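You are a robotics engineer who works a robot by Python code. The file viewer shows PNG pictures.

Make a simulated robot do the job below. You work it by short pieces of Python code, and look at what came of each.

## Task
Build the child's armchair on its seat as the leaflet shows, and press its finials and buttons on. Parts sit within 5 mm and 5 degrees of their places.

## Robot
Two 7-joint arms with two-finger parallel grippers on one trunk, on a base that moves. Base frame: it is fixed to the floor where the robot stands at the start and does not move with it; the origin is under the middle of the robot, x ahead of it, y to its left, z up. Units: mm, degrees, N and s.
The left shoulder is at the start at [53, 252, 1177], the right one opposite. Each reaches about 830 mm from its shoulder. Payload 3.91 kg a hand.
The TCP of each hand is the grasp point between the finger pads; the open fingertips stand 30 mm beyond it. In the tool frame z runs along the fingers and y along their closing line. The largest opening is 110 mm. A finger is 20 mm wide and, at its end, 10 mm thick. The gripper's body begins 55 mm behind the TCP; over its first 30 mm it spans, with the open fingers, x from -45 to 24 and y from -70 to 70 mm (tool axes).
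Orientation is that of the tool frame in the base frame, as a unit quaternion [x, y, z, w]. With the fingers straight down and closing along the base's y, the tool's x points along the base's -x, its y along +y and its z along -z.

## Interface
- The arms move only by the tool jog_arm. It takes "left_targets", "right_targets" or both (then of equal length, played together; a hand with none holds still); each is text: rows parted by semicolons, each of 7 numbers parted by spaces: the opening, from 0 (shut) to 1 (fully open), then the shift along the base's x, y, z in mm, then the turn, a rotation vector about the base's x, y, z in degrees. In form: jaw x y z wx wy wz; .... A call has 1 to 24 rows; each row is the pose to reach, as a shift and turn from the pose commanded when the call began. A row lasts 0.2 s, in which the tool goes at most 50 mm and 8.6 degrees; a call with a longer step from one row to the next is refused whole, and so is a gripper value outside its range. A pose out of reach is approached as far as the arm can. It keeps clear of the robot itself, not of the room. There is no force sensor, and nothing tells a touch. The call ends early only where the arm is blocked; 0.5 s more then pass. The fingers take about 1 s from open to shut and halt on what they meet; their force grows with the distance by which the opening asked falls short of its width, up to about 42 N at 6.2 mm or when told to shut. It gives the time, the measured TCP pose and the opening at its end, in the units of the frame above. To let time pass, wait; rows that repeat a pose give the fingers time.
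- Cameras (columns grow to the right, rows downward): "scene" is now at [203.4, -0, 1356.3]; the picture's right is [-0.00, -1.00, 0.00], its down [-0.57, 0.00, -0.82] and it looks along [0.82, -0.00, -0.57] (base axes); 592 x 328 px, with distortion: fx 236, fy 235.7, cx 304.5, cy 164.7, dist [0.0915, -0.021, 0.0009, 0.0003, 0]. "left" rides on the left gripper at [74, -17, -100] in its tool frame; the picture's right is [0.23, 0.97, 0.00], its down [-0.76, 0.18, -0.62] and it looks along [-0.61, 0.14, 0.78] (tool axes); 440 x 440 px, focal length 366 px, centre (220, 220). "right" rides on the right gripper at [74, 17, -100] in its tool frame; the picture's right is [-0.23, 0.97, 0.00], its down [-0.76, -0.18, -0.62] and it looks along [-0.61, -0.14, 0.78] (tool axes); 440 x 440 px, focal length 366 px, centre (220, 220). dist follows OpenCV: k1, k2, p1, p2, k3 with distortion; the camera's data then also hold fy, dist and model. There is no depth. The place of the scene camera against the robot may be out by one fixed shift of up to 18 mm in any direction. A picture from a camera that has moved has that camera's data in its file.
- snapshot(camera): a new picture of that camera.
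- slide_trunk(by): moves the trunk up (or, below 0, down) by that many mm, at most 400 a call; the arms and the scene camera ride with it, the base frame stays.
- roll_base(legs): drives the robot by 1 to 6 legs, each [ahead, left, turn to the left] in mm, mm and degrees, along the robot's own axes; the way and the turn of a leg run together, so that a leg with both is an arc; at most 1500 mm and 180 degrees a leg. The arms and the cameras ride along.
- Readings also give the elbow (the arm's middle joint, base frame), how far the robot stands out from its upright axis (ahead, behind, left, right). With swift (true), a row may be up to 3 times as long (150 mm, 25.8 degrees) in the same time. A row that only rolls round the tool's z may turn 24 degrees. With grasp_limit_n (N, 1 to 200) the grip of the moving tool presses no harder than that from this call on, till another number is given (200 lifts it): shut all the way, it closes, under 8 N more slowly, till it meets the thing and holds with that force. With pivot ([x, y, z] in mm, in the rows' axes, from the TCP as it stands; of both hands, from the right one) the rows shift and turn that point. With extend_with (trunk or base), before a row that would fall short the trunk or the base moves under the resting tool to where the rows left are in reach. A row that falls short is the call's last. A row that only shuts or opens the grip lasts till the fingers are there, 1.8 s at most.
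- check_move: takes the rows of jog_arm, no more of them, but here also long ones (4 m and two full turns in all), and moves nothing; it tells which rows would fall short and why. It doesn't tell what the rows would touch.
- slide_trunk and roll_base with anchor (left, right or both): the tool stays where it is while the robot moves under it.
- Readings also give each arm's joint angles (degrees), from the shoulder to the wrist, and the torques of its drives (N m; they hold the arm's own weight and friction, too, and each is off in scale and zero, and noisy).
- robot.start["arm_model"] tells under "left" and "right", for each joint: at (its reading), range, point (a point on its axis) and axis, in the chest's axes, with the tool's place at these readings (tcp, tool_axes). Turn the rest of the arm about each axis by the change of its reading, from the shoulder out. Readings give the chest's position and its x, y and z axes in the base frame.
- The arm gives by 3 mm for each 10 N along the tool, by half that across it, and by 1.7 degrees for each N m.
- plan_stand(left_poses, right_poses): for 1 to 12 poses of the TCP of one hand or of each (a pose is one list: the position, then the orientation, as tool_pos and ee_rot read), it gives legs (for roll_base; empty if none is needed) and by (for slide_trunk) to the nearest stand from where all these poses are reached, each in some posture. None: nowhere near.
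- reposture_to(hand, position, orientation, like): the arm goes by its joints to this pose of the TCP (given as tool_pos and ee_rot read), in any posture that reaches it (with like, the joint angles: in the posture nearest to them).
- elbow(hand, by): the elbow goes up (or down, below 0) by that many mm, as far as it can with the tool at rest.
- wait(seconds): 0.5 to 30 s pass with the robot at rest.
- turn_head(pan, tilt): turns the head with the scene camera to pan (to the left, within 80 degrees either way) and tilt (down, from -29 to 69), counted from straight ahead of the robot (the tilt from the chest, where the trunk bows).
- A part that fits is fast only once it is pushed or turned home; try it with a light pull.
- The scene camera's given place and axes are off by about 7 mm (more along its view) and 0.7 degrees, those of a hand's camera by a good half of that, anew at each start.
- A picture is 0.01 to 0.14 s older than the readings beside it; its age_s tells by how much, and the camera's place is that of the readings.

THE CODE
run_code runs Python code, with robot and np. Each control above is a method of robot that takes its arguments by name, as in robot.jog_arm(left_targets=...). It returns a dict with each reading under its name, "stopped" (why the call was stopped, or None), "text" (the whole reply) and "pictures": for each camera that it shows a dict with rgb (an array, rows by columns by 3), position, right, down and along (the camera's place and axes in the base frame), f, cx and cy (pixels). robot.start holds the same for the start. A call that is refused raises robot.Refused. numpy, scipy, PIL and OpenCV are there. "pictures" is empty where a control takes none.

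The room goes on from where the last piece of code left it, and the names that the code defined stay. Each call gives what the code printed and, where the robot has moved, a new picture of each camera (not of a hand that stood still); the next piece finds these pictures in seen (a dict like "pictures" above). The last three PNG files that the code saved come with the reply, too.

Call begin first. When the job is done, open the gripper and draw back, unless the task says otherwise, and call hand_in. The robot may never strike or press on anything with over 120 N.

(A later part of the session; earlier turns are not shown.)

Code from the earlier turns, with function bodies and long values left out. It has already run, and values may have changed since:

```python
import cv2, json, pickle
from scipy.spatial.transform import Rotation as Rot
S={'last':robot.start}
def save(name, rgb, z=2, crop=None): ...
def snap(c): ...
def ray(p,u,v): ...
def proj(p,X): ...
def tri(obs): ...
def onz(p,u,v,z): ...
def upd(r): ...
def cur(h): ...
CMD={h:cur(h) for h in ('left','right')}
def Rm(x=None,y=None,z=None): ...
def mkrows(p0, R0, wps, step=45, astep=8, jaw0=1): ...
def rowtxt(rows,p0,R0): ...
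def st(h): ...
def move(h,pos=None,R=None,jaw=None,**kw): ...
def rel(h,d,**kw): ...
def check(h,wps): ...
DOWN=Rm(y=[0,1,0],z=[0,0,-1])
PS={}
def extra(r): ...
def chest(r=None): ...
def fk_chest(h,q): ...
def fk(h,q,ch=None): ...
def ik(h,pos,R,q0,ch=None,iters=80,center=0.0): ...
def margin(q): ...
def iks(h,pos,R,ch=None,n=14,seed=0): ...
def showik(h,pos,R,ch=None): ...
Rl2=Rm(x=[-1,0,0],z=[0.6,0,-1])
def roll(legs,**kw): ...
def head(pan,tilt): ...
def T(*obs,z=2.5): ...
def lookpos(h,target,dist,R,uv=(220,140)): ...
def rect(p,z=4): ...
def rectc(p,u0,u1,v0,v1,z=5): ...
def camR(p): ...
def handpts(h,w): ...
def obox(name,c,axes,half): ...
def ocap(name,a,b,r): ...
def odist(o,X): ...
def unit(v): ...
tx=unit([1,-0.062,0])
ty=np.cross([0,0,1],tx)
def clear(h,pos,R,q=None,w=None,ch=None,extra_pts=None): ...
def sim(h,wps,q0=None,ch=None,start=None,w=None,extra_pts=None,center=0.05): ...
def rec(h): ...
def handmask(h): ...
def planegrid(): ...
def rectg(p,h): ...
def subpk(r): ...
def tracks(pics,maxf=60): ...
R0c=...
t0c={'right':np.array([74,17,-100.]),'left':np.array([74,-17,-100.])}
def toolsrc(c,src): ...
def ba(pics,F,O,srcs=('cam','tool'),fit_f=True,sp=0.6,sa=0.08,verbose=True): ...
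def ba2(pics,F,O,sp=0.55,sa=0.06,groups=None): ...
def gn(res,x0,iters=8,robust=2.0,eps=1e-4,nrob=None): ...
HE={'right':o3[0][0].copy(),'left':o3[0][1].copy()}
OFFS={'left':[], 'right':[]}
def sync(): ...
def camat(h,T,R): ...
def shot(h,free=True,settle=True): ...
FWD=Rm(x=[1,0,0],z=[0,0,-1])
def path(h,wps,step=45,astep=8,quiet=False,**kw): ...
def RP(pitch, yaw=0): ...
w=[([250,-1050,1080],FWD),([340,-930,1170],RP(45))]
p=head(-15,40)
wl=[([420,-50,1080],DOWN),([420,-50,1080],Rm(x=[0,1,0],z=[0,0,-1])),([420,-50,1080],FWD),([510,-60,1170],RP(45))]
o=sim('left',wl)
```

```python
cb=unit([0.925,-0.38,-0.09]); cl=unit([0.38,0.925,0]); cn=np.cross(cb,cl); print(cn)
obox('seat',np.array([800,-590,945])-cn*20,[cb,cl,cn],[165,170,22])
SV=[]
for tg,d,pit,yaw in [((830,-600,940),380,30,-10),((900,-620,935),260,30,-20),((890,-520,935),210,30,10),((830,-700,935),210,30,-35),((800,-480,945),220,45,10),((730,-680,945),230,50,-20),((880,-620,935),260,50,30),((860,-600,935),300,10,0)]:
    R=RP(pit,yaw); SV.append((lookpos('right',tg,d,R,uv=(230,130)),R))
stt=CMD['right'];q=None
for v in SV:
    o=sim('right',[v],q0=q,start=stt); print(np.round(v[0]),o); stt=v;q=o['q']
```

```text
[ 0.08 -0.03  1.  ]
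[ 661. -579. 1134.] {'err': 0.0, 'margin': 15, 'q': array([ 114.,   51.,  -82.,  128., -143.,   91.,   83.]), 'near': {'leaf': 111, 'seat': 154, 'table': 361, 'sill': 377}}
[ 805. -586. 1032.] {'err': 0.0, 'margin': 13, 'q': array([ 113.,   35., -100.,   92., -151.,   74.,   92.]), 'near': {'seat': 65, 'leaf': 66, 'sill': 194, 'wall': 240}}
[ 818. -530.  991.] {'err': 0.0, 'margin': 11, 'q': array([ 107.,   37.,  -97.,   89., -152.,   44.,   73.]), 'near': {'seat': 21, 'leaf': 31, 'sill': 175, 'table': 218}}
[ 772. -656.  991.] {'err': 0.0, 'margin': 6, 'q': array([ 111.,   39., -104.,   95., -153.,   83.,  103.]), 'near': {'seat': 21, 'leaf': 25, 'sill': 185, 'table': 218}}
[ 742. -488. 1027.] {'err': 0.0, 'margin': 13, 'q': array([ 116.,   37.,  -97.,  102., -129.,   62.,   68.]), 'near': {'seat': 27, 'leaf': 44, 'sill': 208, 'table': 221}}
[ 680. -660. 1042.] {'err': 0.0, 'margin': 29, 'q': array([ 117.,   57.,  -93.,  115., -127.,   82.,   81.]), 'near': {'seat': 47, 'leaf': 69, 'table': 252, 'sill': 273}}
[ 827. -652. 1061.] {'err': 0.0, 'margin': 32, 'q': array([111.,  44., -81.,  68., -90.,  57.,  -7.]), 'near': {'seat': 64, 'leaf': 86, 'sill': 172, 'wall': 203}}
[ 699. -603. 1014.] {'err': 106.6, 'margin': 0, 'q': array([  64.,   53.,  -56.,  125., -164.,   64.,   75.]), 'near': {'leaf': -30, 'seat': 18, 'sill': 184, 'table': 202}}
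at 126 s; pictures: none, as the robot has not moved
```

```python
def trunk(by,**kw):
    r=upd(robot.slide_trunk(by=by,**kw)); sync(); print(r['chest position'],r['chest axes'][0],r['trunk travel left (down, up)'],r['stopped'],extra(r))
trunk(60)
st('right'); st('left')
showik('right',[620,-620,1230],RP(40))
```

```text
[118.3, -350.5, 1247.3] [0.9791, -0.0018, -0.2035] [-496.0, 18.0] None []
right pos [ 611.3 -602.  1229.9] cmd [ 611.3 -602.  1229.9] angerr [0. 0. 0.] w 110.2 q [87.7, 50.1, -49.2, 122.6, -123.7, 99.0, 56.4]
left pos [ 601.7  -60.7 1229.2] cmd [ 601.7  -60.7 1229.2] angerr [0. 0. 0.] w 109.9 q [94.5, 61.1, -57.5, 124.4, 62.7, -90.3, -123.7]
[ 113.   61.  -82.  124.   60.  -79. -115.] m 20 elbow [ 320. -879. 1285.]
[ 113.   61.  -83.  124. -120.   79.   65.] m 20 elbow [ 320. -879. 1285.]
[ -24.  127.   46.  124. -113.   56.   77.] m 20 elbow [ 282. -855. 1408.]
[ -24.  128.   45.  124.   67.  -55. -102.] m 19 elbow [ 281. -854. 1410.]
at 127 s; pictures: scene, right, left
```

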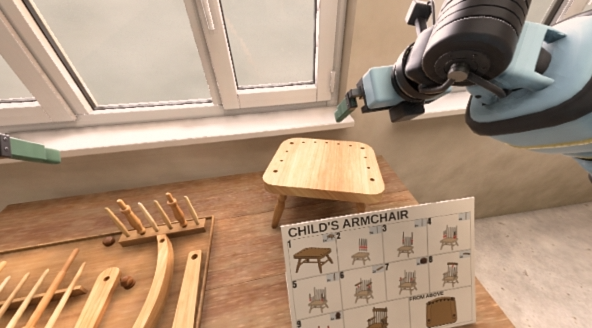

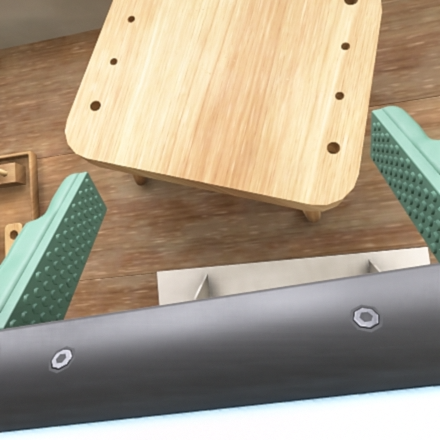

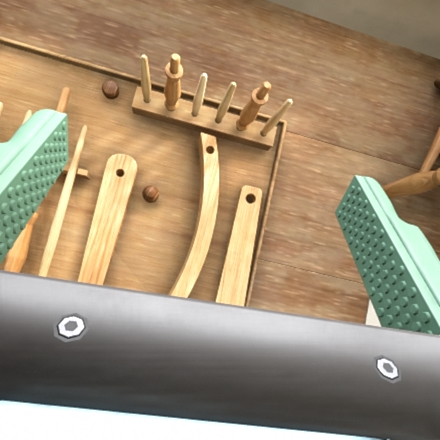

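```python
def repost(h,pos,R,like):
    r=upd(robot.reposture_to(hand=h,position=[float(v) for v in pos],orientation=[float(v) for v in R.as_quat()],like=[float(v) for v in like]))
    CMD[h]=cur(h); OFFS[h]=[]; print(r['stopped'],extra(r)); st(h)
repost('right',[620,-620,1230],RP(40),[113,61,-82,124,60,-79,-115])
trunk(-57)
SV=[]
for tg,d,pit,yaw in [((830,-600,940),380,30,-10),((900,-620,935),260,35,-20),((890,-520,935),230,40,10),((830,-700,935),230,40,-35),((800,-480,945),240,50,10),((730,-680,945),240,50,-20),((880,-620,935),260,50,30),((860,-600,935),350,20,0)]:
    R=RP(pit,yaw); SV.append((lookpos('right',tg,d,R,uv=(230,130)),R))
stt=CMD['right'];q=None
for v in SV:
    o=sim('right',[v],q0=q,start=stt); print(np.round(v[0]),o); stt=v;q=o['q']
```

```text
None []
right pos [ 620.  -620.5 1229.7] cmd [ 620.  -620.5 1229.7] angerr [0. 0. 0.] w 110.2 q [111.6, 60.8, -81.1, 123.7, 59.3, -78.8, -115.8]
[150.8, -349.8, 1185.9] [0.9244, -0.0017, -0.3813] [-439.0, 75.0] None []
[ 661. -579. 1134.] {'err': 0.0, 'margin': 14, 'q': array([ 104.,   49.,  -71.,  128.,   34.,  -95., -103.]), 'near': {'leaf': 100, 'seat': 154, 'table': 333, 'sill': 377}}
[ 813. -589. 1040.] {'err': 0.0, 'margin': 22, 'q': array([ 103.,   34.,  -82.,   88.,   29.,  -78., -102.]), 'near': {'leaf': 51, 'seat': 72, 'sill': 190, 'wall': 232}}
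[ 821. -531. 1021.] {'err': 0.0, 'margin': 41, 'q': array([ 105.,   35.,  -85.,   85.,   47.,  -54., -128.]), 'near': {'seat': 48, 'leaf': 51, 'sill': 181, 'wall': 231}}
[ 773. -659. 1021.] {'err': 0.0, 'margin': 28, 'q': array([105.,  41., -86.,  92.,  35., -87., -92.]), 'near': {'seat': 48, 'leaf': 54, 'sill': 191, 'wall': 241}}
[ 744. -489. 1051.] {'err': 0.0, 'margin': 30, 'q': array([ 111.,   35.,  -85.,   98.,   57.,  -71., -122.]), 'near': {'seat': 53, 'leaf': 60, 'sill': 214, 'table': 248}}
[ 677. -660. 1051.] {'err': 0.0, 'margin': 29, 'q': array([ 112.,   57.,  -87.,  115.,   52.,  -85., -101.]), 'near': {'seat': 68, 'leaf': 73, 'table': 273, 'sill': 278}}
[ 827. -652. 1061.] {'err': 15.0, 'margin': 0, 'q': array([ 110.,   44.,  -80.,   68.,   90.,  -57., -172.]), 'near': {'seat': 73, 'leaf': 90, 'sill': 172, 'wall': 203}}
[ 680. -607. 1076.] {'err': 2.7, 'margin': 0, 'q': array([100.,  61., -83., 128.,  15., -69., -99.]), 'near': {'leaf': 49, 'seat': 88, 'sill': 191, 'wall': 224}}
at 134 s; pictures: scene, right, left
```

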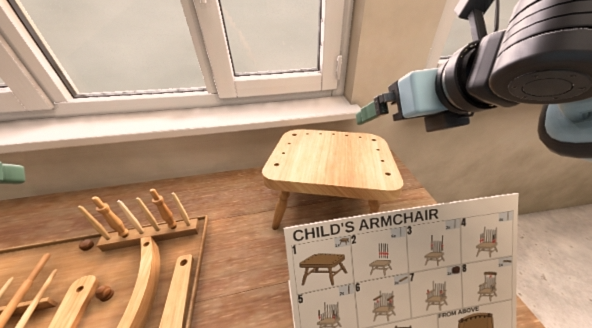

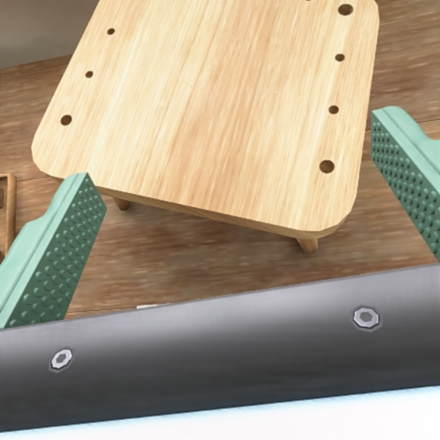

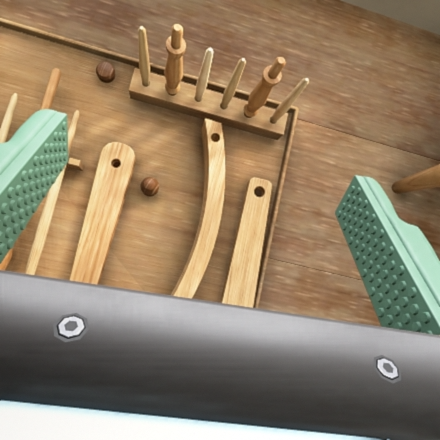

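```python
def near(h):
    c=clear(h,*cur(h),q=S['last'][h+'_joint angles']); return {k:v for k,v in sorted(c.items(),key=lambda a:a[1])[:3]}
SP=[]
for i in [0,1,2,3,5,4]:
    o=sim('right',[SV[i]])
    if o['err']>1 or min(o['near'].values())<35: print('skip',i,o); continue
    move('right',*SV[i],quiet=True); SP.append(shot('right')); print(i,near('right'),S['last']['right_joint angles'],S['last']['right_elbow'],S['last']['chest position'])
save('a',np.vstack([np.hstack([c['rgb'][:330] for c in SP[:3]]),np.hstack([c['rgb'][:330] for c in SP[3:6]])]),1.3)
```

```text
0 {'leaf': 80, 'seat': 152, 'table': 309} [98.2, 47.3, -63.4, 127.1, 31.6, -97.5, -107.2] [409.6, -828.4, 1129.4] [151.2, -349.8, 1186.0]
1 {'leaf': 23, 'seat': 69, 'sill': 185} [95.0, 31.9, -69.0, 87.0, 23.0, -80.9, -109.9] [456.4, -753.2, 1099.3] [151.1, -349.8, 1186.0]
skip 2 {'err': 0.0, 'margin': 37, 'q': array([ 101.,   35.,  -78.,   85.,   45.,  -57., -132.]), 'near': {'leaf': 27, 'seat': 48, 'sill': 181, 'wall': 231}}
skip 3 {'err': 0.0, 'margin': 24, 'q': array([  95.,   39.,  -71.,   92.,   27.,  -91., -100.]), 'near': {'leaf': 26, 'seat': 50, 'sill': 194, 'wall': 239}}
skip 5 {'err': 0.0, 'margin': 25, 'q': array([ 101.,   56.,  -72.,  115.,   48.,  -90., -105.]), 'near': {'leaf': 32, 'seat': 71, 'sill': 210, 'wall': 254}}
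skip 4 {'err': 0.0, 'margin': 34, 'q': array([ 104.,   34.,  -76.,   98.,   53.,  -76., -126.]), 'near': {'leaf': 32, 'seat': 68, 'sill': 206, 'wall': 249}}
Traceback (most recent call last):
  File "code37", line 8, in <module>
    save('a',np.vstack([np.hstack([c['rgb'][:330] for c in SP[:3]]),np.hstack([c['rgb'][:330] for c in SP[3:6]])]),1.3)
                                                                    ~~~~~~~~~^^^^^^^^^^^^^^^^^^^^^^^^^^^^^^^^^^^
ValueError: need at least one array to concatenate
at 137 s; pictures: scene, right
```

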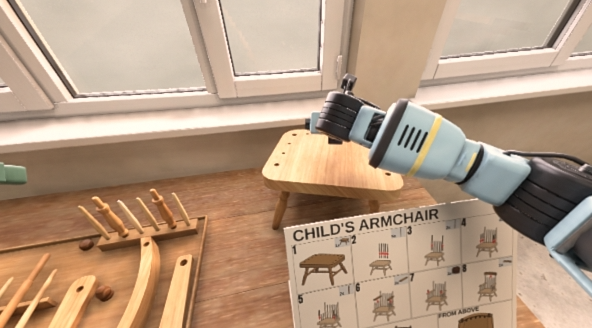

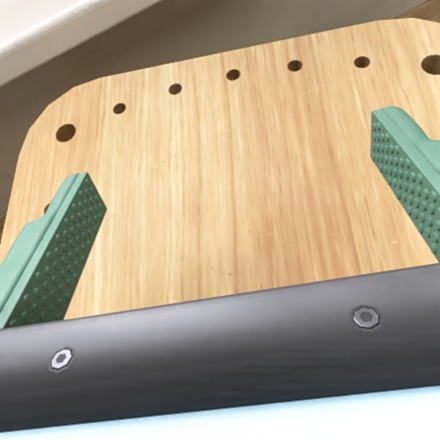

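```python
def elbow(h,by):
    r=upd(robot.elbow(hand=h,by=float(by)))
    if extra(r) or r['stopped']: print('elbow',r['stopped'],extra(r))
def elbow_to(h,z,tol=25):
    dz=z-S['last'][h+'_elbow'][2]
    if dz>tol: elbow(h,dz)
elbow_to('right',1260); st('right'); print(S['last']['right_elbow'],near('right'))
for i in [2,3,5,4]:
    o=sim('right',[SV[i]])
    if o['err']>1 or min(o['near'].values())<35: print('skip',i,o); continue
    move('right',*SV[i],quiet=True); SP.append(shot('right')); print(i,near('right'),S['last']['right_joint angles'],S['last']['right_elbow'],S['last']['chest position'],SP[-1]['Tm']-CMD['right'][0])
def grid(ims,n=3):
    ims=list(ims)
    while len(ims)%n: ims.append(np.zeros_like(ims[0]))
    return np.vstack([np.hstack(ims[i:i+n]) for i in range(0,len(ims),n)])
save('a',grid([c['rgb'][:330] for c in SP]),1.3)
```

```text
right pos [ 816.6 -590.  1038.3] cmd [ 813.01 -589.18 1040.25] angerr [0.05 0.19 0.  ] w 110.2 q [131.0, 27.7, -125.1, 86.8, 48.0, -60.5, -80.3]
[464.6, -735.9, 1261.3] {'seat': 71, 'leaf': 117, 'sill': 185}
2 {'seat': 44, 'leaf': 109, 'sill': 179} [129.1, 30.0, -122.9, 84.8, 56.1, -36.4, -108.5] [462.9, -748.3, 1246.3] [153.2, -350.2, 1183.5] [ 1.98  0.06 -2.43]
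3 {'seat': 48, 'leaf': 108, 'sill': 201} [130.4, 34.9, -124.1, 91.4, 52.1, -70.7, -75.7] [449.9, -771.7, 1254.1] [151.4, -350.4, 1188.0] [ 2.55  0.02 -2.86]
5 {'seat': 66, 'leaf': 73, 'table': 268} [142.6, 51.3, -124.9, 114.7, 60.9, -68.1, -89.9] [374.4, -846.9, 1276.8] [152.4, -349.2, 1184.7] [ 3.25 -0.84 -4.  ]
4 {'seat': 65, 'leaf': 119, 'sill': 263} [134.0, 31.0, -117.5, 97.6, 68.5, -51.3, -111.3] [453.5, -751.9, 1279.6] [150.2, -349.1, 1187.3] [ 2.56 -1.46 -2.88]
at 147 s; pictures: scene, right, a.png
```

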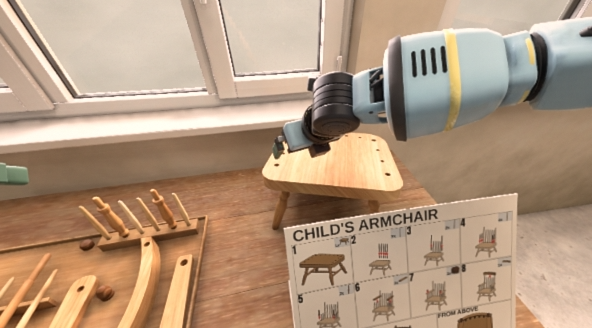

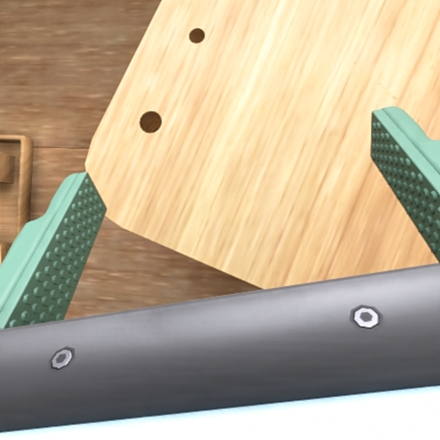

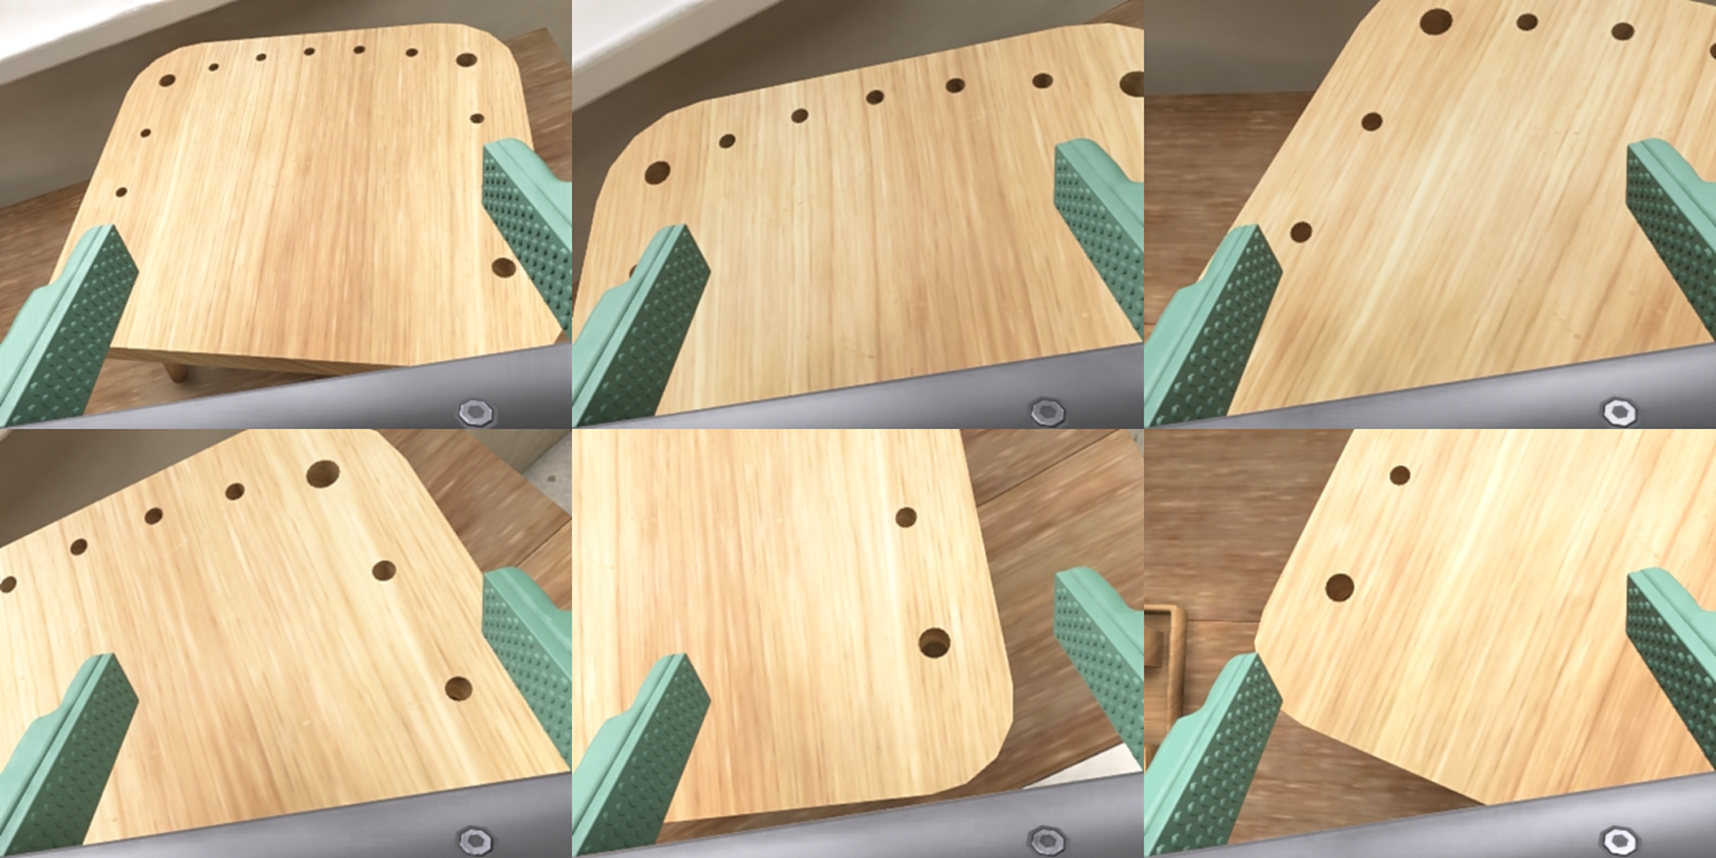

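```python
from scipy import ndimage as ndi
def elbow(h,by):
    r=upd(robot.elbow(hand=h,by=float(by))); CMD[h]=cur(h); OFFS[h]=[]
    if extra(r) or r['stopped']: print('elbow',r['stopped'],extra(r))
def gray(p): return p['rgb'].astype(np.float32)@np.array([0.45,0.45,0.1],np.float32)
def refine_hole(g,c,r0,n=32):
    th=np.linspace(0,2*np.pi,n,endpoint=False); rs=np.arange(0,r0*1.6+5,0.25)
    c=np.array(c,float)
    for it in range(2):
        xs=c[0]+np.cos(th)[:,None]*rs; ys=c[1]+np.sin(th)[:,None]*rs
        pr=ndi.map_coordinates(g,[ys,xs],order=3,mode='nearest'); d=np.gradient(pr,axis=1); pts=[]
        for k in range(n):
            i=int(np.argmax(d[k]*(rs>r0*0.45)))
            i0,i1=max(0,i-6),min(len(rs),i+7); w=np.clip(d[k,i0:i1]-0.3*d[k,i],0,None)
            if w.sum()<=0: continue
            r=(w*rs[i0:i1]).sum()/w.sum(); pts.append(c+r*np.array([np.cos(th[k]),np.sin(th[k])]))
        pts=np.array(pts,np.float32); e=cv2.fitEllipse(pts); c=np.array(e[0])
    a=np.radians(e[2]);M=np.array([[np.cos(a),np.sin(a)],[-np.sin(a),np.cos(a)]]);u=(pts-c)@M.T/(np.array(e[1])/2)
    err=np.std((np.linalg.norm(u,axis=1)-1)*np.mean(e[1])/2)
    return c,e,err,pts
def find_holes(p,amin=15,amax=1200,mask=True):
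    g=gray(p); bg=cv2.medianBlur(g.astype(np.uint8),51).astype(np.float32)
    b=((g<bg*0.6)&(bg>110)).astype(np.uint8)
    if mask: b*=handmask(p['h'])
    n,lab,stt,cen=cv2.connectedComponentsWithStats(b); out=[]
    for i in range(1,n):
        x,y,w,h_,a=stt[i]
        if a<amin or a>amax or x<2 or y<2 or x+w>438 or max(w,h_)>2.5*min(w,h_) or a<0.55*w*h_: continue
        try: c,e,err,pts=refine_hole(g,cen[i],np.sqrt(a/np.pi))
        except Exception: continue
        if err<0.35: out.append(dict(c=c,e=e,err=err,pts=pts))
    return out
HN=['BL','S1','S2','S3','S4','S5','BR','L2','L1','AL','R2','R1','AR']
def onplane(p,uv,P0,n):
    o,d=ray(p,*uv); return o+d*((P0-o)@n)/(d@n)
for p in SP:
    p['holes']=find_holes(p)
    print([(np.round(onplane(p,hh['c'],np.array([800,-590,945.]),cn)[:2]).tolist(),round(hh['err'],2)) for hh in p['holes']])
```

```text
[([942.0, -641.0], np.float64(0.04)), ([923.0, -679.0], np.float64(0.06)), ([899.0, -716.0], np.float64(0.06)), ([956.0, -600.0], np.float64(0.07)), ([871.0, -750.0], np.float64(0.08)), ([966.0, -558.0], np.float64(0.08)), ([971.0, -514.0], np.float64(0.07)), ([814.0, -732.0], np.float64(0.07)), ([917.0, -485.0], np.float64(0.05)), ([863.0, -456.0], np.float64(0.04))]
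[([896.0, -717.0], np.float64(0.08)), ([920.0, -680.0], np.float64(0.06)), ([940.0, -641.0], np.float64(0.07)), ([954.0, -600.0], np.float64(0.05)), ([964.0, -556.0], np.float64(0.06)), ([968.0, -512.0], np.float64(0.08))]
[([968.0, -514.0], np.float64(0.08)), ([963.0, -558.0], np.float64(0.06)), ([954.0, -602.0], np.float64(0.09)), ([913.0, -485.0], np.float64(0.07)), ([858.0, -456.0], np.float64(0.06))]
[([869.0, -749.0], np.float64(0.09)), ([897.0, -714.0], np.float64(0.06)), ([921.0, -678.0], np.float64(0.06)), ([941.0, -639.0], np.float64(0.05)), ([811.0, -730.0], np.float64(0.09)), ([751.0, -711.0], np.float64(0.08))]
[([756.0, -711.0], np.float64(0.07)), ([696.0, -692.0], np.float64(0.07))]
[([861.0, -458.0], np.float64(0.07)), ([806.0, -429.0], np.float64(0.08))]
at 147 s; pictures: none, as the robot has not moved
```

```python
H0={'BL':(969,-513),'S1':(964,-557),'S2':(954,-600),'S3':(941,-640),'S4':(921,-679),'S5':(897,-715),'BR':(870,-750),'L2':(915,-485),'L1':(861,-457),'AL':(806,-429),'R2':(812,-731),'R1':(754,-711),'AR':(696,-692)}
P00=np.array([800,-590,945.])
H0={k:np.array([x,y,945-((x-800)*cn[0]+(y+590)*cn[1])/cn[2]]) for k,(x,y) in H0.items()}
def assoc(p,H,tol=12):
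    o=[]
    for hh in p['holes']:
        X=onplane(p,hh['c'],P00,cn); k=min(H,key=lambda k:np.linalg.norm(H[k]-X))
        if np.linalg.norm(H[k]-X)<tol: o.append((k,hh))
    return o
def bundle(pics,obs,X0,sp=0.45,sa=0.05,spx=0.12,extra_res=None):
    # obs: list of (i,k,u,v)
    n=len(pics); obs=np.array(obs,float); I=obs[:,0].astype(int);K=obs[:,1].astype(int); X0=np.array(X0,float)
    T0=np.array([p['Tm'] for p in pics]); R0=Rot.concatenate([p['R'] for p in pics])
    Rh=Rot.concatenate([R0c[p['h']]*Rot.from_rotvec(HE[p['h']][3:],degrees=True) for p in pics]); th=np.array([t0c[p['h']]+HE[p['h']][:3] for p in pics])
    def res(x):
        ps=x[:6*n].reshape(n,6);X=x[6*n:].reshape(-1,3)
        R=Rot.from_rotvec(ps[:,3:],degrees=True)*R0; Tc=T0+ps[:,:3]+R.apply(th); Rc=(R*Rh).as_matrix()
        Y=np.einsum('nij,ni->nj',Rc[I],X[K]-Tc[I])
        r=[((365.6*Y[:,:2]/Y[:,2:]+219.5-obs[:,2:])/spx).ravel(),(ps/np.array([sp]*3+[sa]*3)).ravel(),(X-X0).ravel()/200]
        if extra_res: r.append(extra_res(X))
        return np.concatenate(r)
    s=gn(res,np.r_[np.zeros(6*n),X0.ravel()],iters=8)
    ps=s.x[:6*n].reshape(n,6)
    cams=[]
    for p,d in zip(pics,ps):
        c=dict(p); T=p['Tm']+d[:3]; R=Rot.from_rotvec(d[3:],degrees=True)*p['R']; c.update(camat(p['h'],T,R)); c['T']=T;c['Rb']=R; cams.append(c)
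    return s.x[6*n:].reshape(-1,3),cams,ps,s.r[:2*len(obs)].reshape(-1,2)*spx
obs=[(i,HN.index(k),*hh['c']) for i,p in enumerate(SP) for k,hh in assoc(p,H0)]
def planar(X):
    Xc=X-X.mean(0); A=np.c_[Xc[:,:2],np.ones(len(X))]; return (Xc[:,2]-A@np.linalg.lstsq(A,Xc[:,2],rcond=None)[0])/0.05
X,cams,ps,rr=bundle(SP,obs,[H0[k] for k in HN],extra_res=planar)
print(ps,np.sqrt((rr**2).mean()))
c0=X.mean(0); U,sv,Vt=np.linalg.svd(X-c0); cn=Vt[2]*np.sign(Vt[2][2])
cl=unit(X[0]-X[6]+X[9]-X[12]); cl=unit(cl-cn*(cl@cn)); cb=np.cross(cl,cn); print(cn,cb,cl,np.degrees(np.arccos(cn[2])),np.degrees(np.arctan2(cb[1],cb[0])))
c0=(X[0]+X[6])/2
for i,k in enumerate(HN):
    ds=[np.linalg.norm(np.array([onplane(c,pt,c0,cn) for pt in hh['pts']])-X[i],axis=1).mean()*2 for c in cams for kk,hh in assoc(c,H0) if kk==k]
    print(k,X[i],np.array([cb,cl,cn])@(X[i]-c0),np.round(ds,2))
```

```text
[[ 0.22  0.13 -0.23  0.01  0.01 -0.01]
 [ 0.16 -0.17  0.12  0.   -0.01 -0.01]
 [ 0.27 -0.41  0.01  0.   -0.01 -0.01]
 [ 0.11 -0.63  0.54 -0.02  0.    0.04]
 [-0.63  0.8  -0.26  0.01  0.01  0.  ]
 [-0.34  0.42 -0.08  0.01  0.01  0.01]] 0.0252302397781332
[ 0.1  -0.04  0.99] [ 0.92 -0.39 -0.11] [ 0.39  0.92 -0.  ] 6.2640085888758446 -22.790768108679426
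BL [ 961.67 -515.47  941.04] [  0.13 124.82   0.  ] [14.96 15.45 15.57]
S1 [ 957.42 -558.09  939.71] [12.8  83.88 -0.  ] [8.83 9.47 9.65]
S2 [ 948.33 -599.81  938.92] [20.62 41.9   0.  ] [8.89 9.55 9.67]
S3 [ 934.4  -639.46  938.7 ] [23.14 -0.05 -0.01] [8.93 9.53 9.53]
S4 [ 915.74 -677.11  939.05] [ 20.5  -41.99  -0.  ] [9.04 9.6  9.59]
S5 [ 892.31 -712.73  939.96] [ 12.64 -83.91  -0.  ] [9.17 9.56 9.57]
BR [ 864.76 -745.53  941.41] [  -0.13 -124.82   -0.  ] [15.05 15.53]
L2 [ 908.47 -487.86  947.59] [-59.97 129.66  -0.  ] [8.87 9.65]
L1 [ 855.37 -460.36  954.13] [-119.93  134.45   -0.  ] [9.03 9.65 9.62]
AL [ 802.34 -432.84  960.66] [-179.84  139.27   -0.  ] [13.55]
R2 [ 807.96 -727.05  947.95] [ -60.02 -129.79   -0.  ] [9.21 9.7 ]
R1 [ 751.28 -708.52  954.48] [-119.8  -134.67   -0.  ] [9.77 9.65]
AR [ 694.55 -690.15  961.01] [-179.58 -139.7    -0.  ] [13.54]
at 147 s; pictures: none, as the robot has not moved
```

```python
HM={'BL':(0,124.85),'S1':(12.72,83.9),'S2':(20.56,41.95),'S3':(23.14,0),'S4':(20.56,-41.95),'S5':(12.72,-83.9),'BR':(0,-124.85),'L2':(-60,129.72),'L1':(-119.87,134.56),'AL':(-179.7,139.5),'R2':(-60,-129.72),'R1':(-119.87,-134.56),'AR':(-179.7,-139.5)}
CH=dict(o=c0.copy(),R=np.stack([cb,cl,cn],1))
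def C(b,l=None,n=0):
    if isinstance(b,str): n=0 if l is None else l; b,l=HM[b]
    return CH['o']+CH['R']@np.array([b,l,n],float)
def toC(X): return (np.array(X)-CH['o'])@CH['R']
def RC(pitch,yaw=0): return Rot.from_matrix(CH['R'])*RP(pitch,yaw)
def setseat(): obox('seat',C(-105,0,-20),CH['R'].T,[158,168,20])
setseat()
def go(h,pos,R,minc=30,ez=None,quiet=True,extra_pts=None,**kw):
    if ez: elbow_to(h,ez)
    o=sim(h,[(np.array(pos,float),R)],extra_pts=extra_pts)
    if o['err']>1 or min(o['near'].values())<minc: print('REFUSED',np.round(pos),o); return False
    return move(h,pos,R,quiet=quiet,**kw)
HP=[]
for k,off in [('AL',(0,0)),('S1',(0,0)),('S4',(0,0)),('BR',(0,0)),('R2',(0,0))]:
    R=RC(58,20); cam=C(k,175); T=cam-R.apply(t0c['right'])
    if go('right',T,R,minc=25): 
        p=shot('right'); HP.append((k,p))
def crop(p,X,half=30,z=8):
    uv=proj(p,X) if len(X)==3 else np.array(X,float)
    x0,y0=int(round(uv[0]))-half,int(round(uv[1]))-half
    im=cv2.copyMakeBorder(p['rgb'],300,300,300,300,cv2.BORDER_CONSTANT)[y0+300:y0+300+2*half,x0+300:x0+300+2*half]
    return cv2.resize(im,None,fx=z,fy=z,interpolation=cv2.INTER_CUBIC)
save('a',np.clip(grid([(crop(p,C(k),24,9)/255.)**0.6*255 for k,p in HP]),0,255).astype(np.uint8),1)
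print([(k,toC(p['position'])-toC(C(k)),proj(p,C(k))) for k,p in HP],near('right'))
```

```text
REFUSED [ 799. -417. 1013.] {'err': 0.0, 'margin': 34, 'q': array([ 118.,   11., -100.,   63.,   78.,  -68., -121.]), 'near': {'seat': 24, 'leaf': 113, 'sill': 223, 'table': 231}}
REFUSED [ 954. -543.  992.] {'err': 76.5, 'margin': 7, 'q': array([ 109.,    4.,  -92.,   19.,   85.,  -63., -160.]), 'near': {'seat': 24, 'sill': 60, 'leaf': 67, 'wall': 86}}
REFUSED [ 912. -662.  991.] {'err': 36.1, 'margin': 3, 'q': array([ 109.,   17.,  -89.,   24.,   86.,  -63., -163.]), 'near': {'seat': 24, 'leaf': 72, 'sill': 93, 'wall': 120}}
REFUSED [ 861. -730.  994.] {'err': 0.0, 'margin': 4, 'q': array([ 110.,   31.,  -88.,   39.,   85.,  -63., -168.]), 'near': {'seat': 24, 'leaf': 79, 'sill': 139, 'wall': 166}}
REFUSED [ 804. -712. 1000.] {'err': 0.0, 'margin': 22, 'q': array([ 113.,   44.,  -93.,   68.,   81.,  -64., -150.]), 'near': {'seat': 24, 'leaf': 89, 'sill': 197, 'table': 218}}
Traceback (most recent call last):
  File "code41", line 26, in <module>
    save('a',np.clip(grid([(crop(p,C(k),24,9)/255.)**0.6*255 for k,p in HP]),0,255).astype(np.uint8),1)
                     ~~~~^^^^^^^^^^^^^^^^^^^^^^^^^^^^^^^^^^^^^^^^^^^^^^^^^^^
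  File "code38", line 15, in grid
    return np.vstack([np.hstack(ims[i:i+n]) for i in range(0,len(ims),n)])
           ~~~~~~~~~^^^^^^^^^^^^^^^^^^^^^^^^^^^^^^^^^^^^^^^^^^^^^^^^^^^^^^
ValueError: need at least one array to concatenate
at 147 s; pictures: none, as the robot has not moved
```

```python
HP=[]
for k in ['AL','L2','R2','BR','S5']:
    R=RC(47,20); cam=C(k,195); T=cam-R.apply(t0c['right'])
    if go('right',T,R,minc=25): 
        p=shot('right'); HP.append((k,p))
save('a',np.clip(grid([(crop(p,C(k),24,9)/255.)**0.6*255 for k,p in HP]),0,255).astype(np.uint8),1)
print([(k,toC(p['position'])-toC(C(k)),proj(p,C(k))) for k,p in HP],near('right'))
```

```text
REFUSED [ 931. -474. 1018.] {'err': 26.9, 'margin': 17, 'q': array([ 111.,   -2.,  -94.,   19.,   78.,  -54., -150.]), 'near': {'seat': 46, 'leaf': 78, 'sill': 95, 'wall': 139}}
[('AL', array([  3.61,   3.1 , 191.73]), array([281.19, 246.31])), ('R2', array([  2.83,   2.45, 191.77]), array([280.64, 244.08])), ('BR', array([  3.38,   3.16, 191.97]), array([281.1 , 245.91])), ('S5', array([  1.66,   2.92, 192.46]), array([281.47, 245.1 ]))] {'seat': 43, 'leaf': 80, 'sill': 90}
at 155 s; pictures: scene, right, a.png
```

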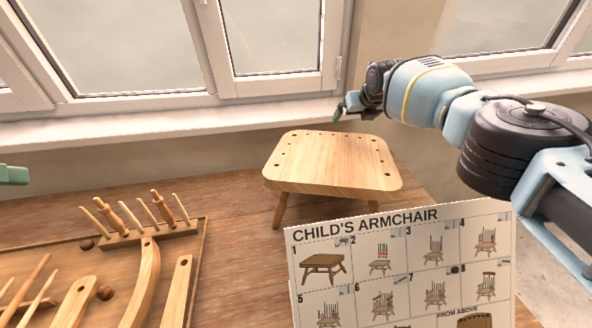

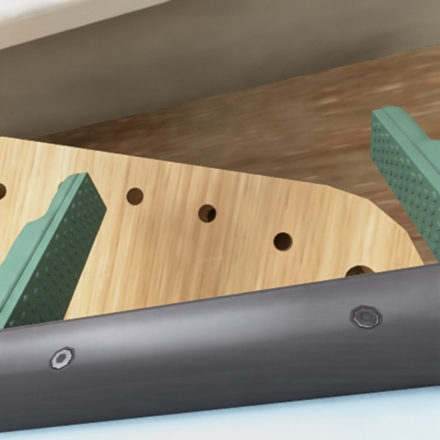

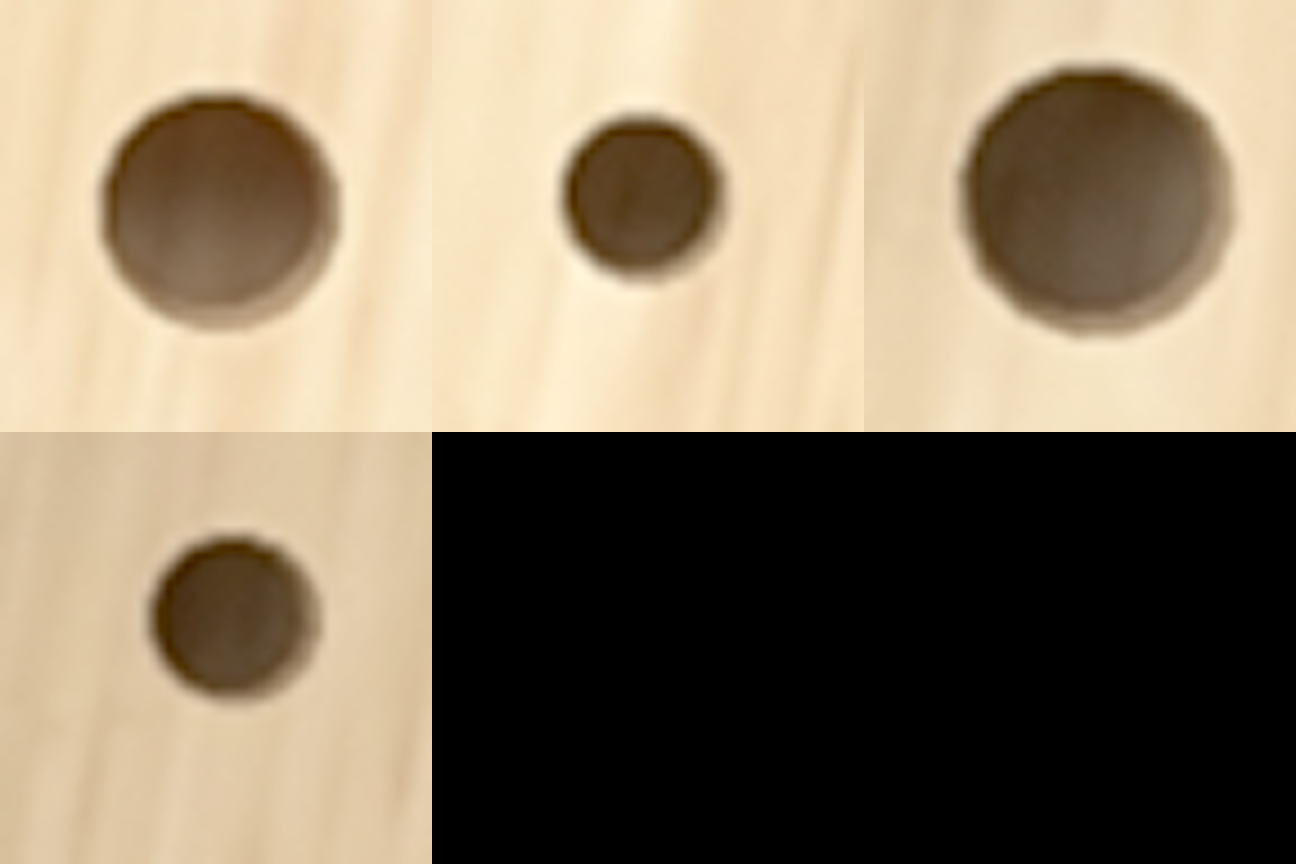

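```python
def base(): return np.array(S['last']['robot x, y, heading'],float)
def basepose():
    c,Cx=chest(); yaw=np.degrees(np.arctan2(-Cx[0,1],Cx[1,1])); b=base(); return np.array([b[0],b[1],yaw])
def roll_to(x,y,yaw=0):
    b=basepose(); d=Rot.from_euler('z',-b[2],degrees=True).apply([x-b[0],y-b[1],0])
    dy=yaw-b[2]
    legs=[[float(d[0]),float(d[1]),0.0]]
    if abs(dy)>1.5: legs.append([0.0,0.0,float(dy)])
    return roll(legs)
go('right',[620,-600,1170],RP(45))
st('right')
roll_to(115,150)
p=head(0,55); PS['s5']=p; save('a',p['rgb'],2.5)
```

```text
right pos [ 621.2 -600.6 1169.8] cmd [ 620. -600. 1170.] angerr [-0.38  0.18 -0.28] w 110.2 q [140.2, 58.5, -97.4, 126.4, 69.5, -78.4, -109.5]
base [113.0, 146.4, 0.3] None []
at 164 s; pictures: scene, right, left, a.png
```

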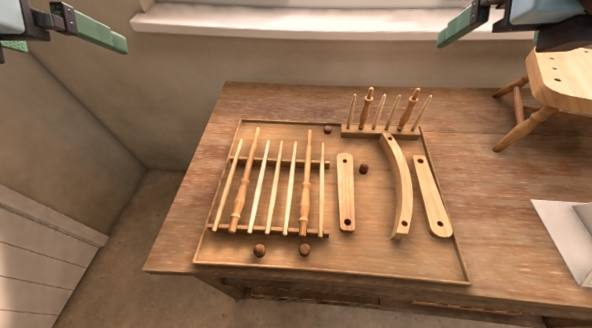

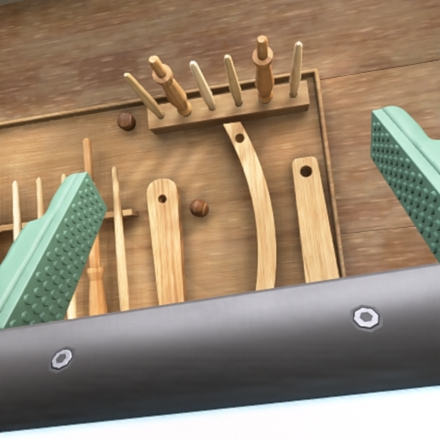

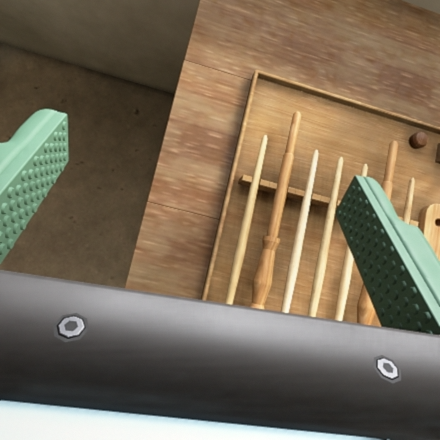

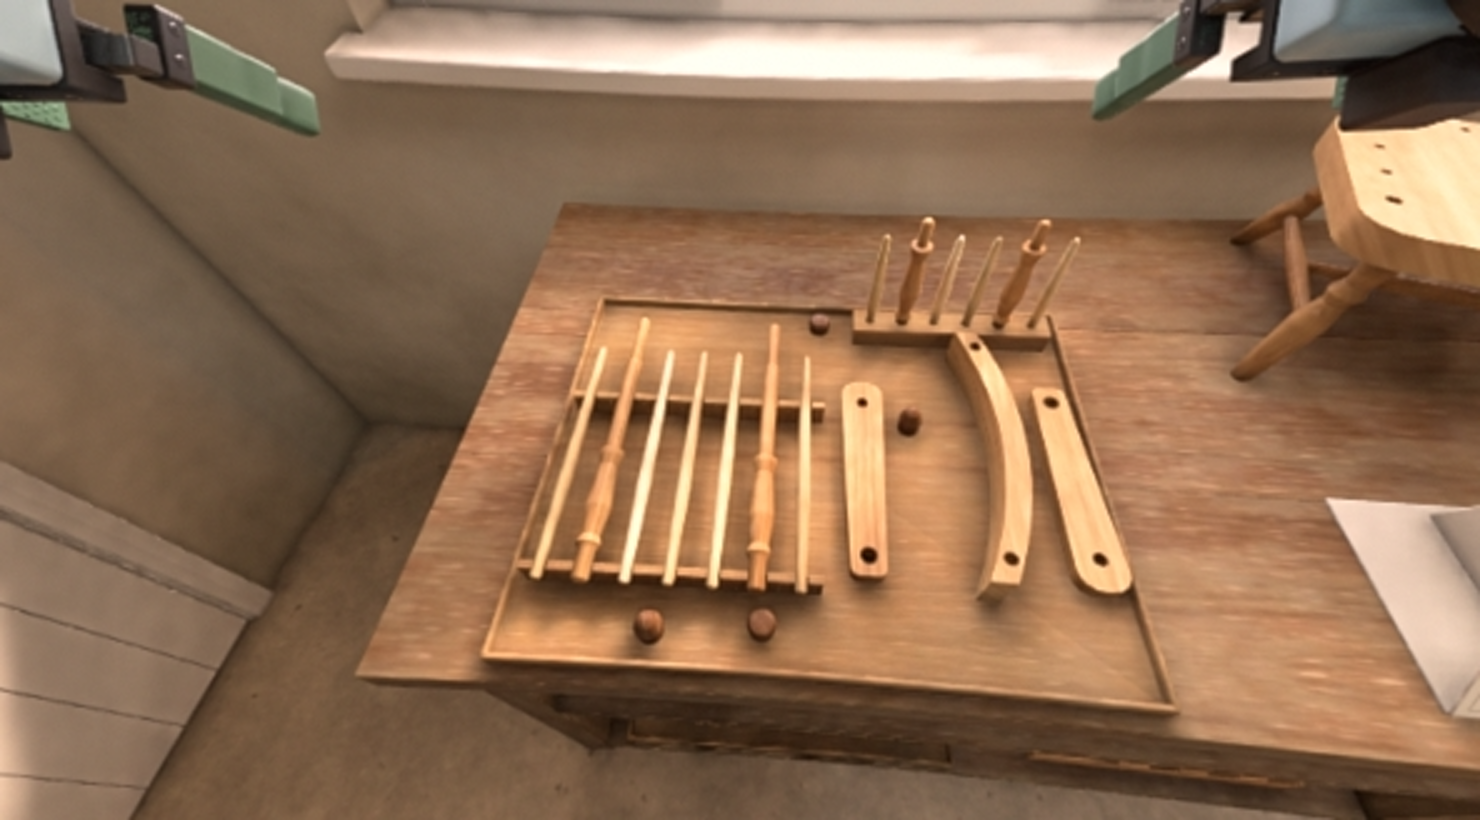

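```python
obox('tray',[620,120,760],[tx,ty,[0,0,1]],[230,310,22])
obox('rack',[815,-100,820],[tx,ty,[0,0,1]],[22,105,80])
obox('crest',[640,-90,780],[tx,ty,[0,0,1]],[150,30,32])
TP={}
for nm,tg,d,pit,yaw,uv in [('rackA',(815,-100,830),270,10,0,(230,140)),('rackB',(815,-100,830),270,25,35,(230,140)),('rackC',(815,-100,830),270,25,-35,(230,140)),('midA',(640,-70,770),400,50,0,(230,140)),('midB',(720,-70,770),260,50,0,(230,140)),('midC',(550,-70,770),260,55,0,(230,140)),('midD',(630,-40,770),330,45,-45,(230,140)),('midE',(630,-60,770),330,50,40,(230,140))]:
    R=RP(pit,yaw)
    if go('right',lookpos('right',tg,d,R,uv=uv),R,minc=30): TP[nm]=shot('right')
save('a',grid([TP[k]['rgb'][:310] for k in TP if k.startswith('rack')],2),2)
save('b',grid([TP[k]['rgb'][:310] for k in TP if k.startswith('mid')],3),1.4)
print(list(TP))
```

```text
REFUSED [ 726. -166.  930.] {'err': 0.0, 'margin': 34, 'q': array([ 102.,   63., -105.,   93.,  -21.,    3.,  -77.]), 'near': {'rack': 13, 'leaf': 53, 'crest': 58, 'tray': 88}}
REFUSED [723. -39. 930.] {'err': 0.0, 'margin': 14, 'q': array([  86.,   25.,  -84.,   94.,    2., -101.,  -81.]), 'near': {'rack': 25, 'crest': 58, 'tray': 88, 'leaf': 100}}
['rackA', 'midA', 'midB', 'midC', 'midD', 'midE']
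at 179 s; pictures: scene, right, a.png, b.png
```

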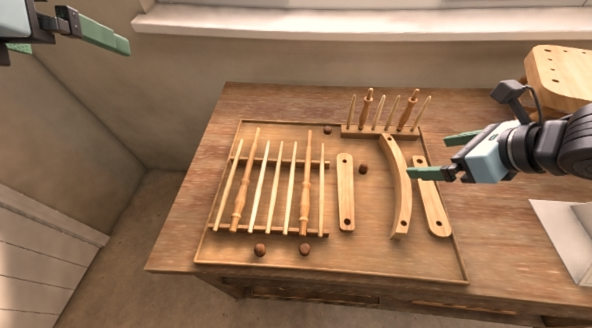

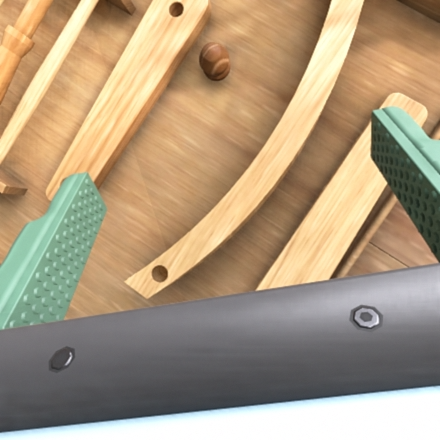

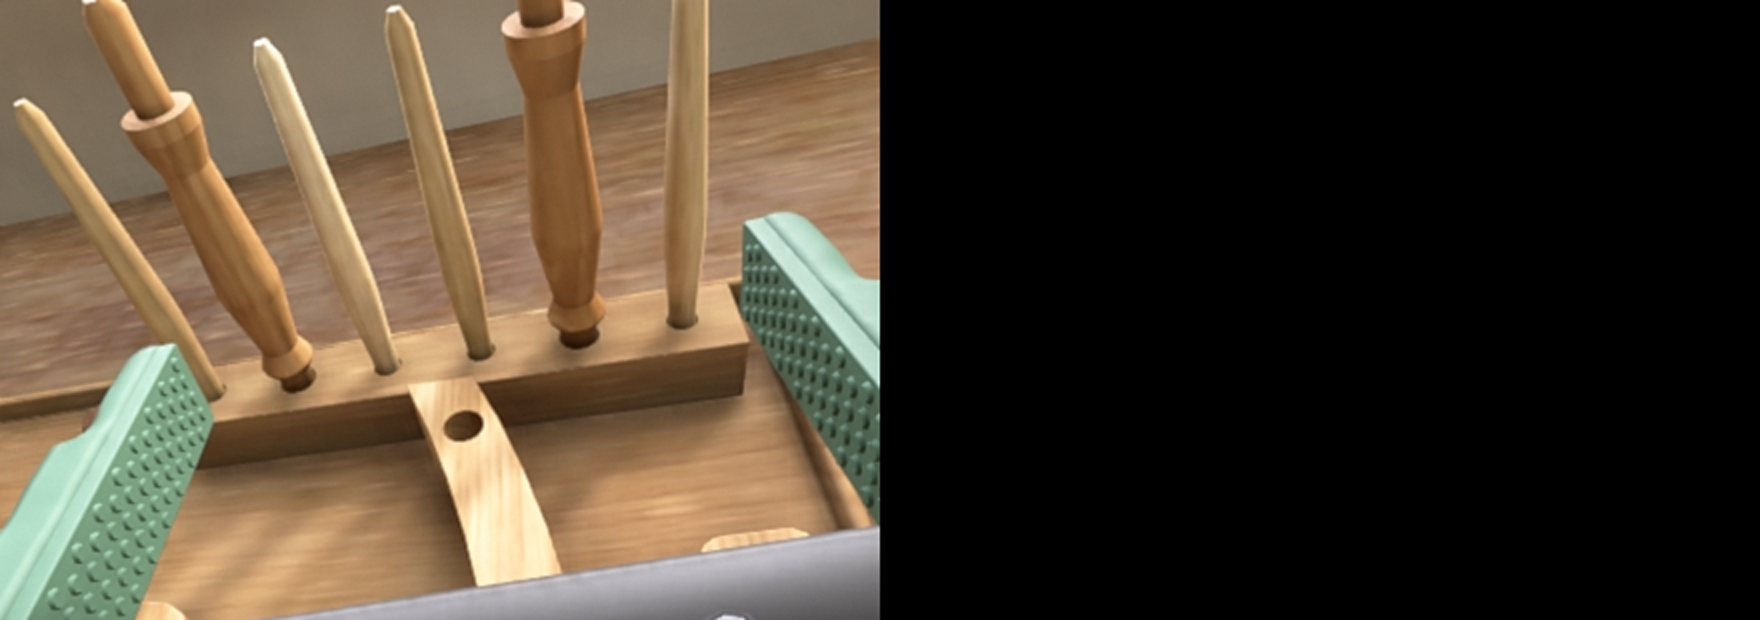

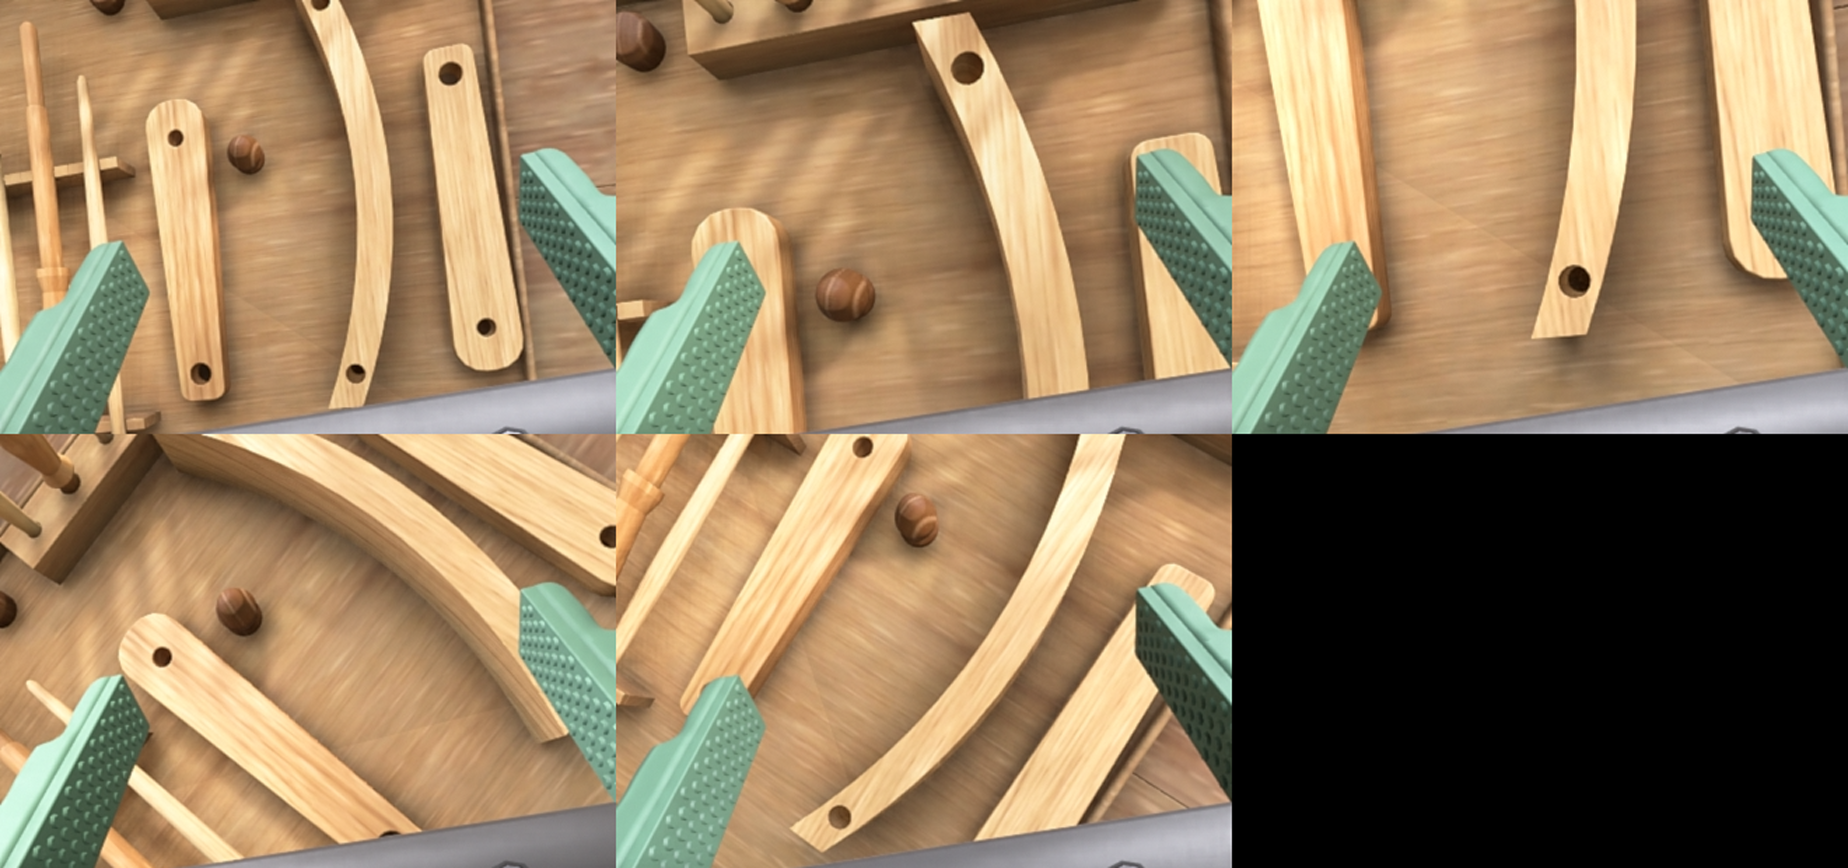

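```python
go('right',[610,-100,1100],RP(50))
roll_to(115,420)
for nm,tg,d,pit,yaw,uv in [('spA',(650,240,770),420,52,0,(230,140)),('spB',(540,170,770),270,58,0,(230,140)),('spC',(540,320,770),270,58,20,(230,140)),('spD',(740,160,770),270,50,0,(230,140)),('spE',(740,310,770),270,50,25,(230,140)),('spF',(640,200,770),380,35,-50,(230,140))]:
    R=RP(pit,yaw)
    if go('right',lookpos('right',tg,d,R,uv=uv),R,minc=30): TP[nm]=shot('right')
save('b',grid([TP[k]['rgb'][:310] for k in TP if k.startswith('sp')],3),1.5)
print(list(TP))
```

```text
base [111.9, 423.6, 0.2] None []
['rackA', 'midA', 'midB', 'midC', 'midD', 'midE', 'spA', 'spB', 'spC', 'spD', 'spE', 'spF']
at 196 s; pictures: scene, right, left, b.png
```

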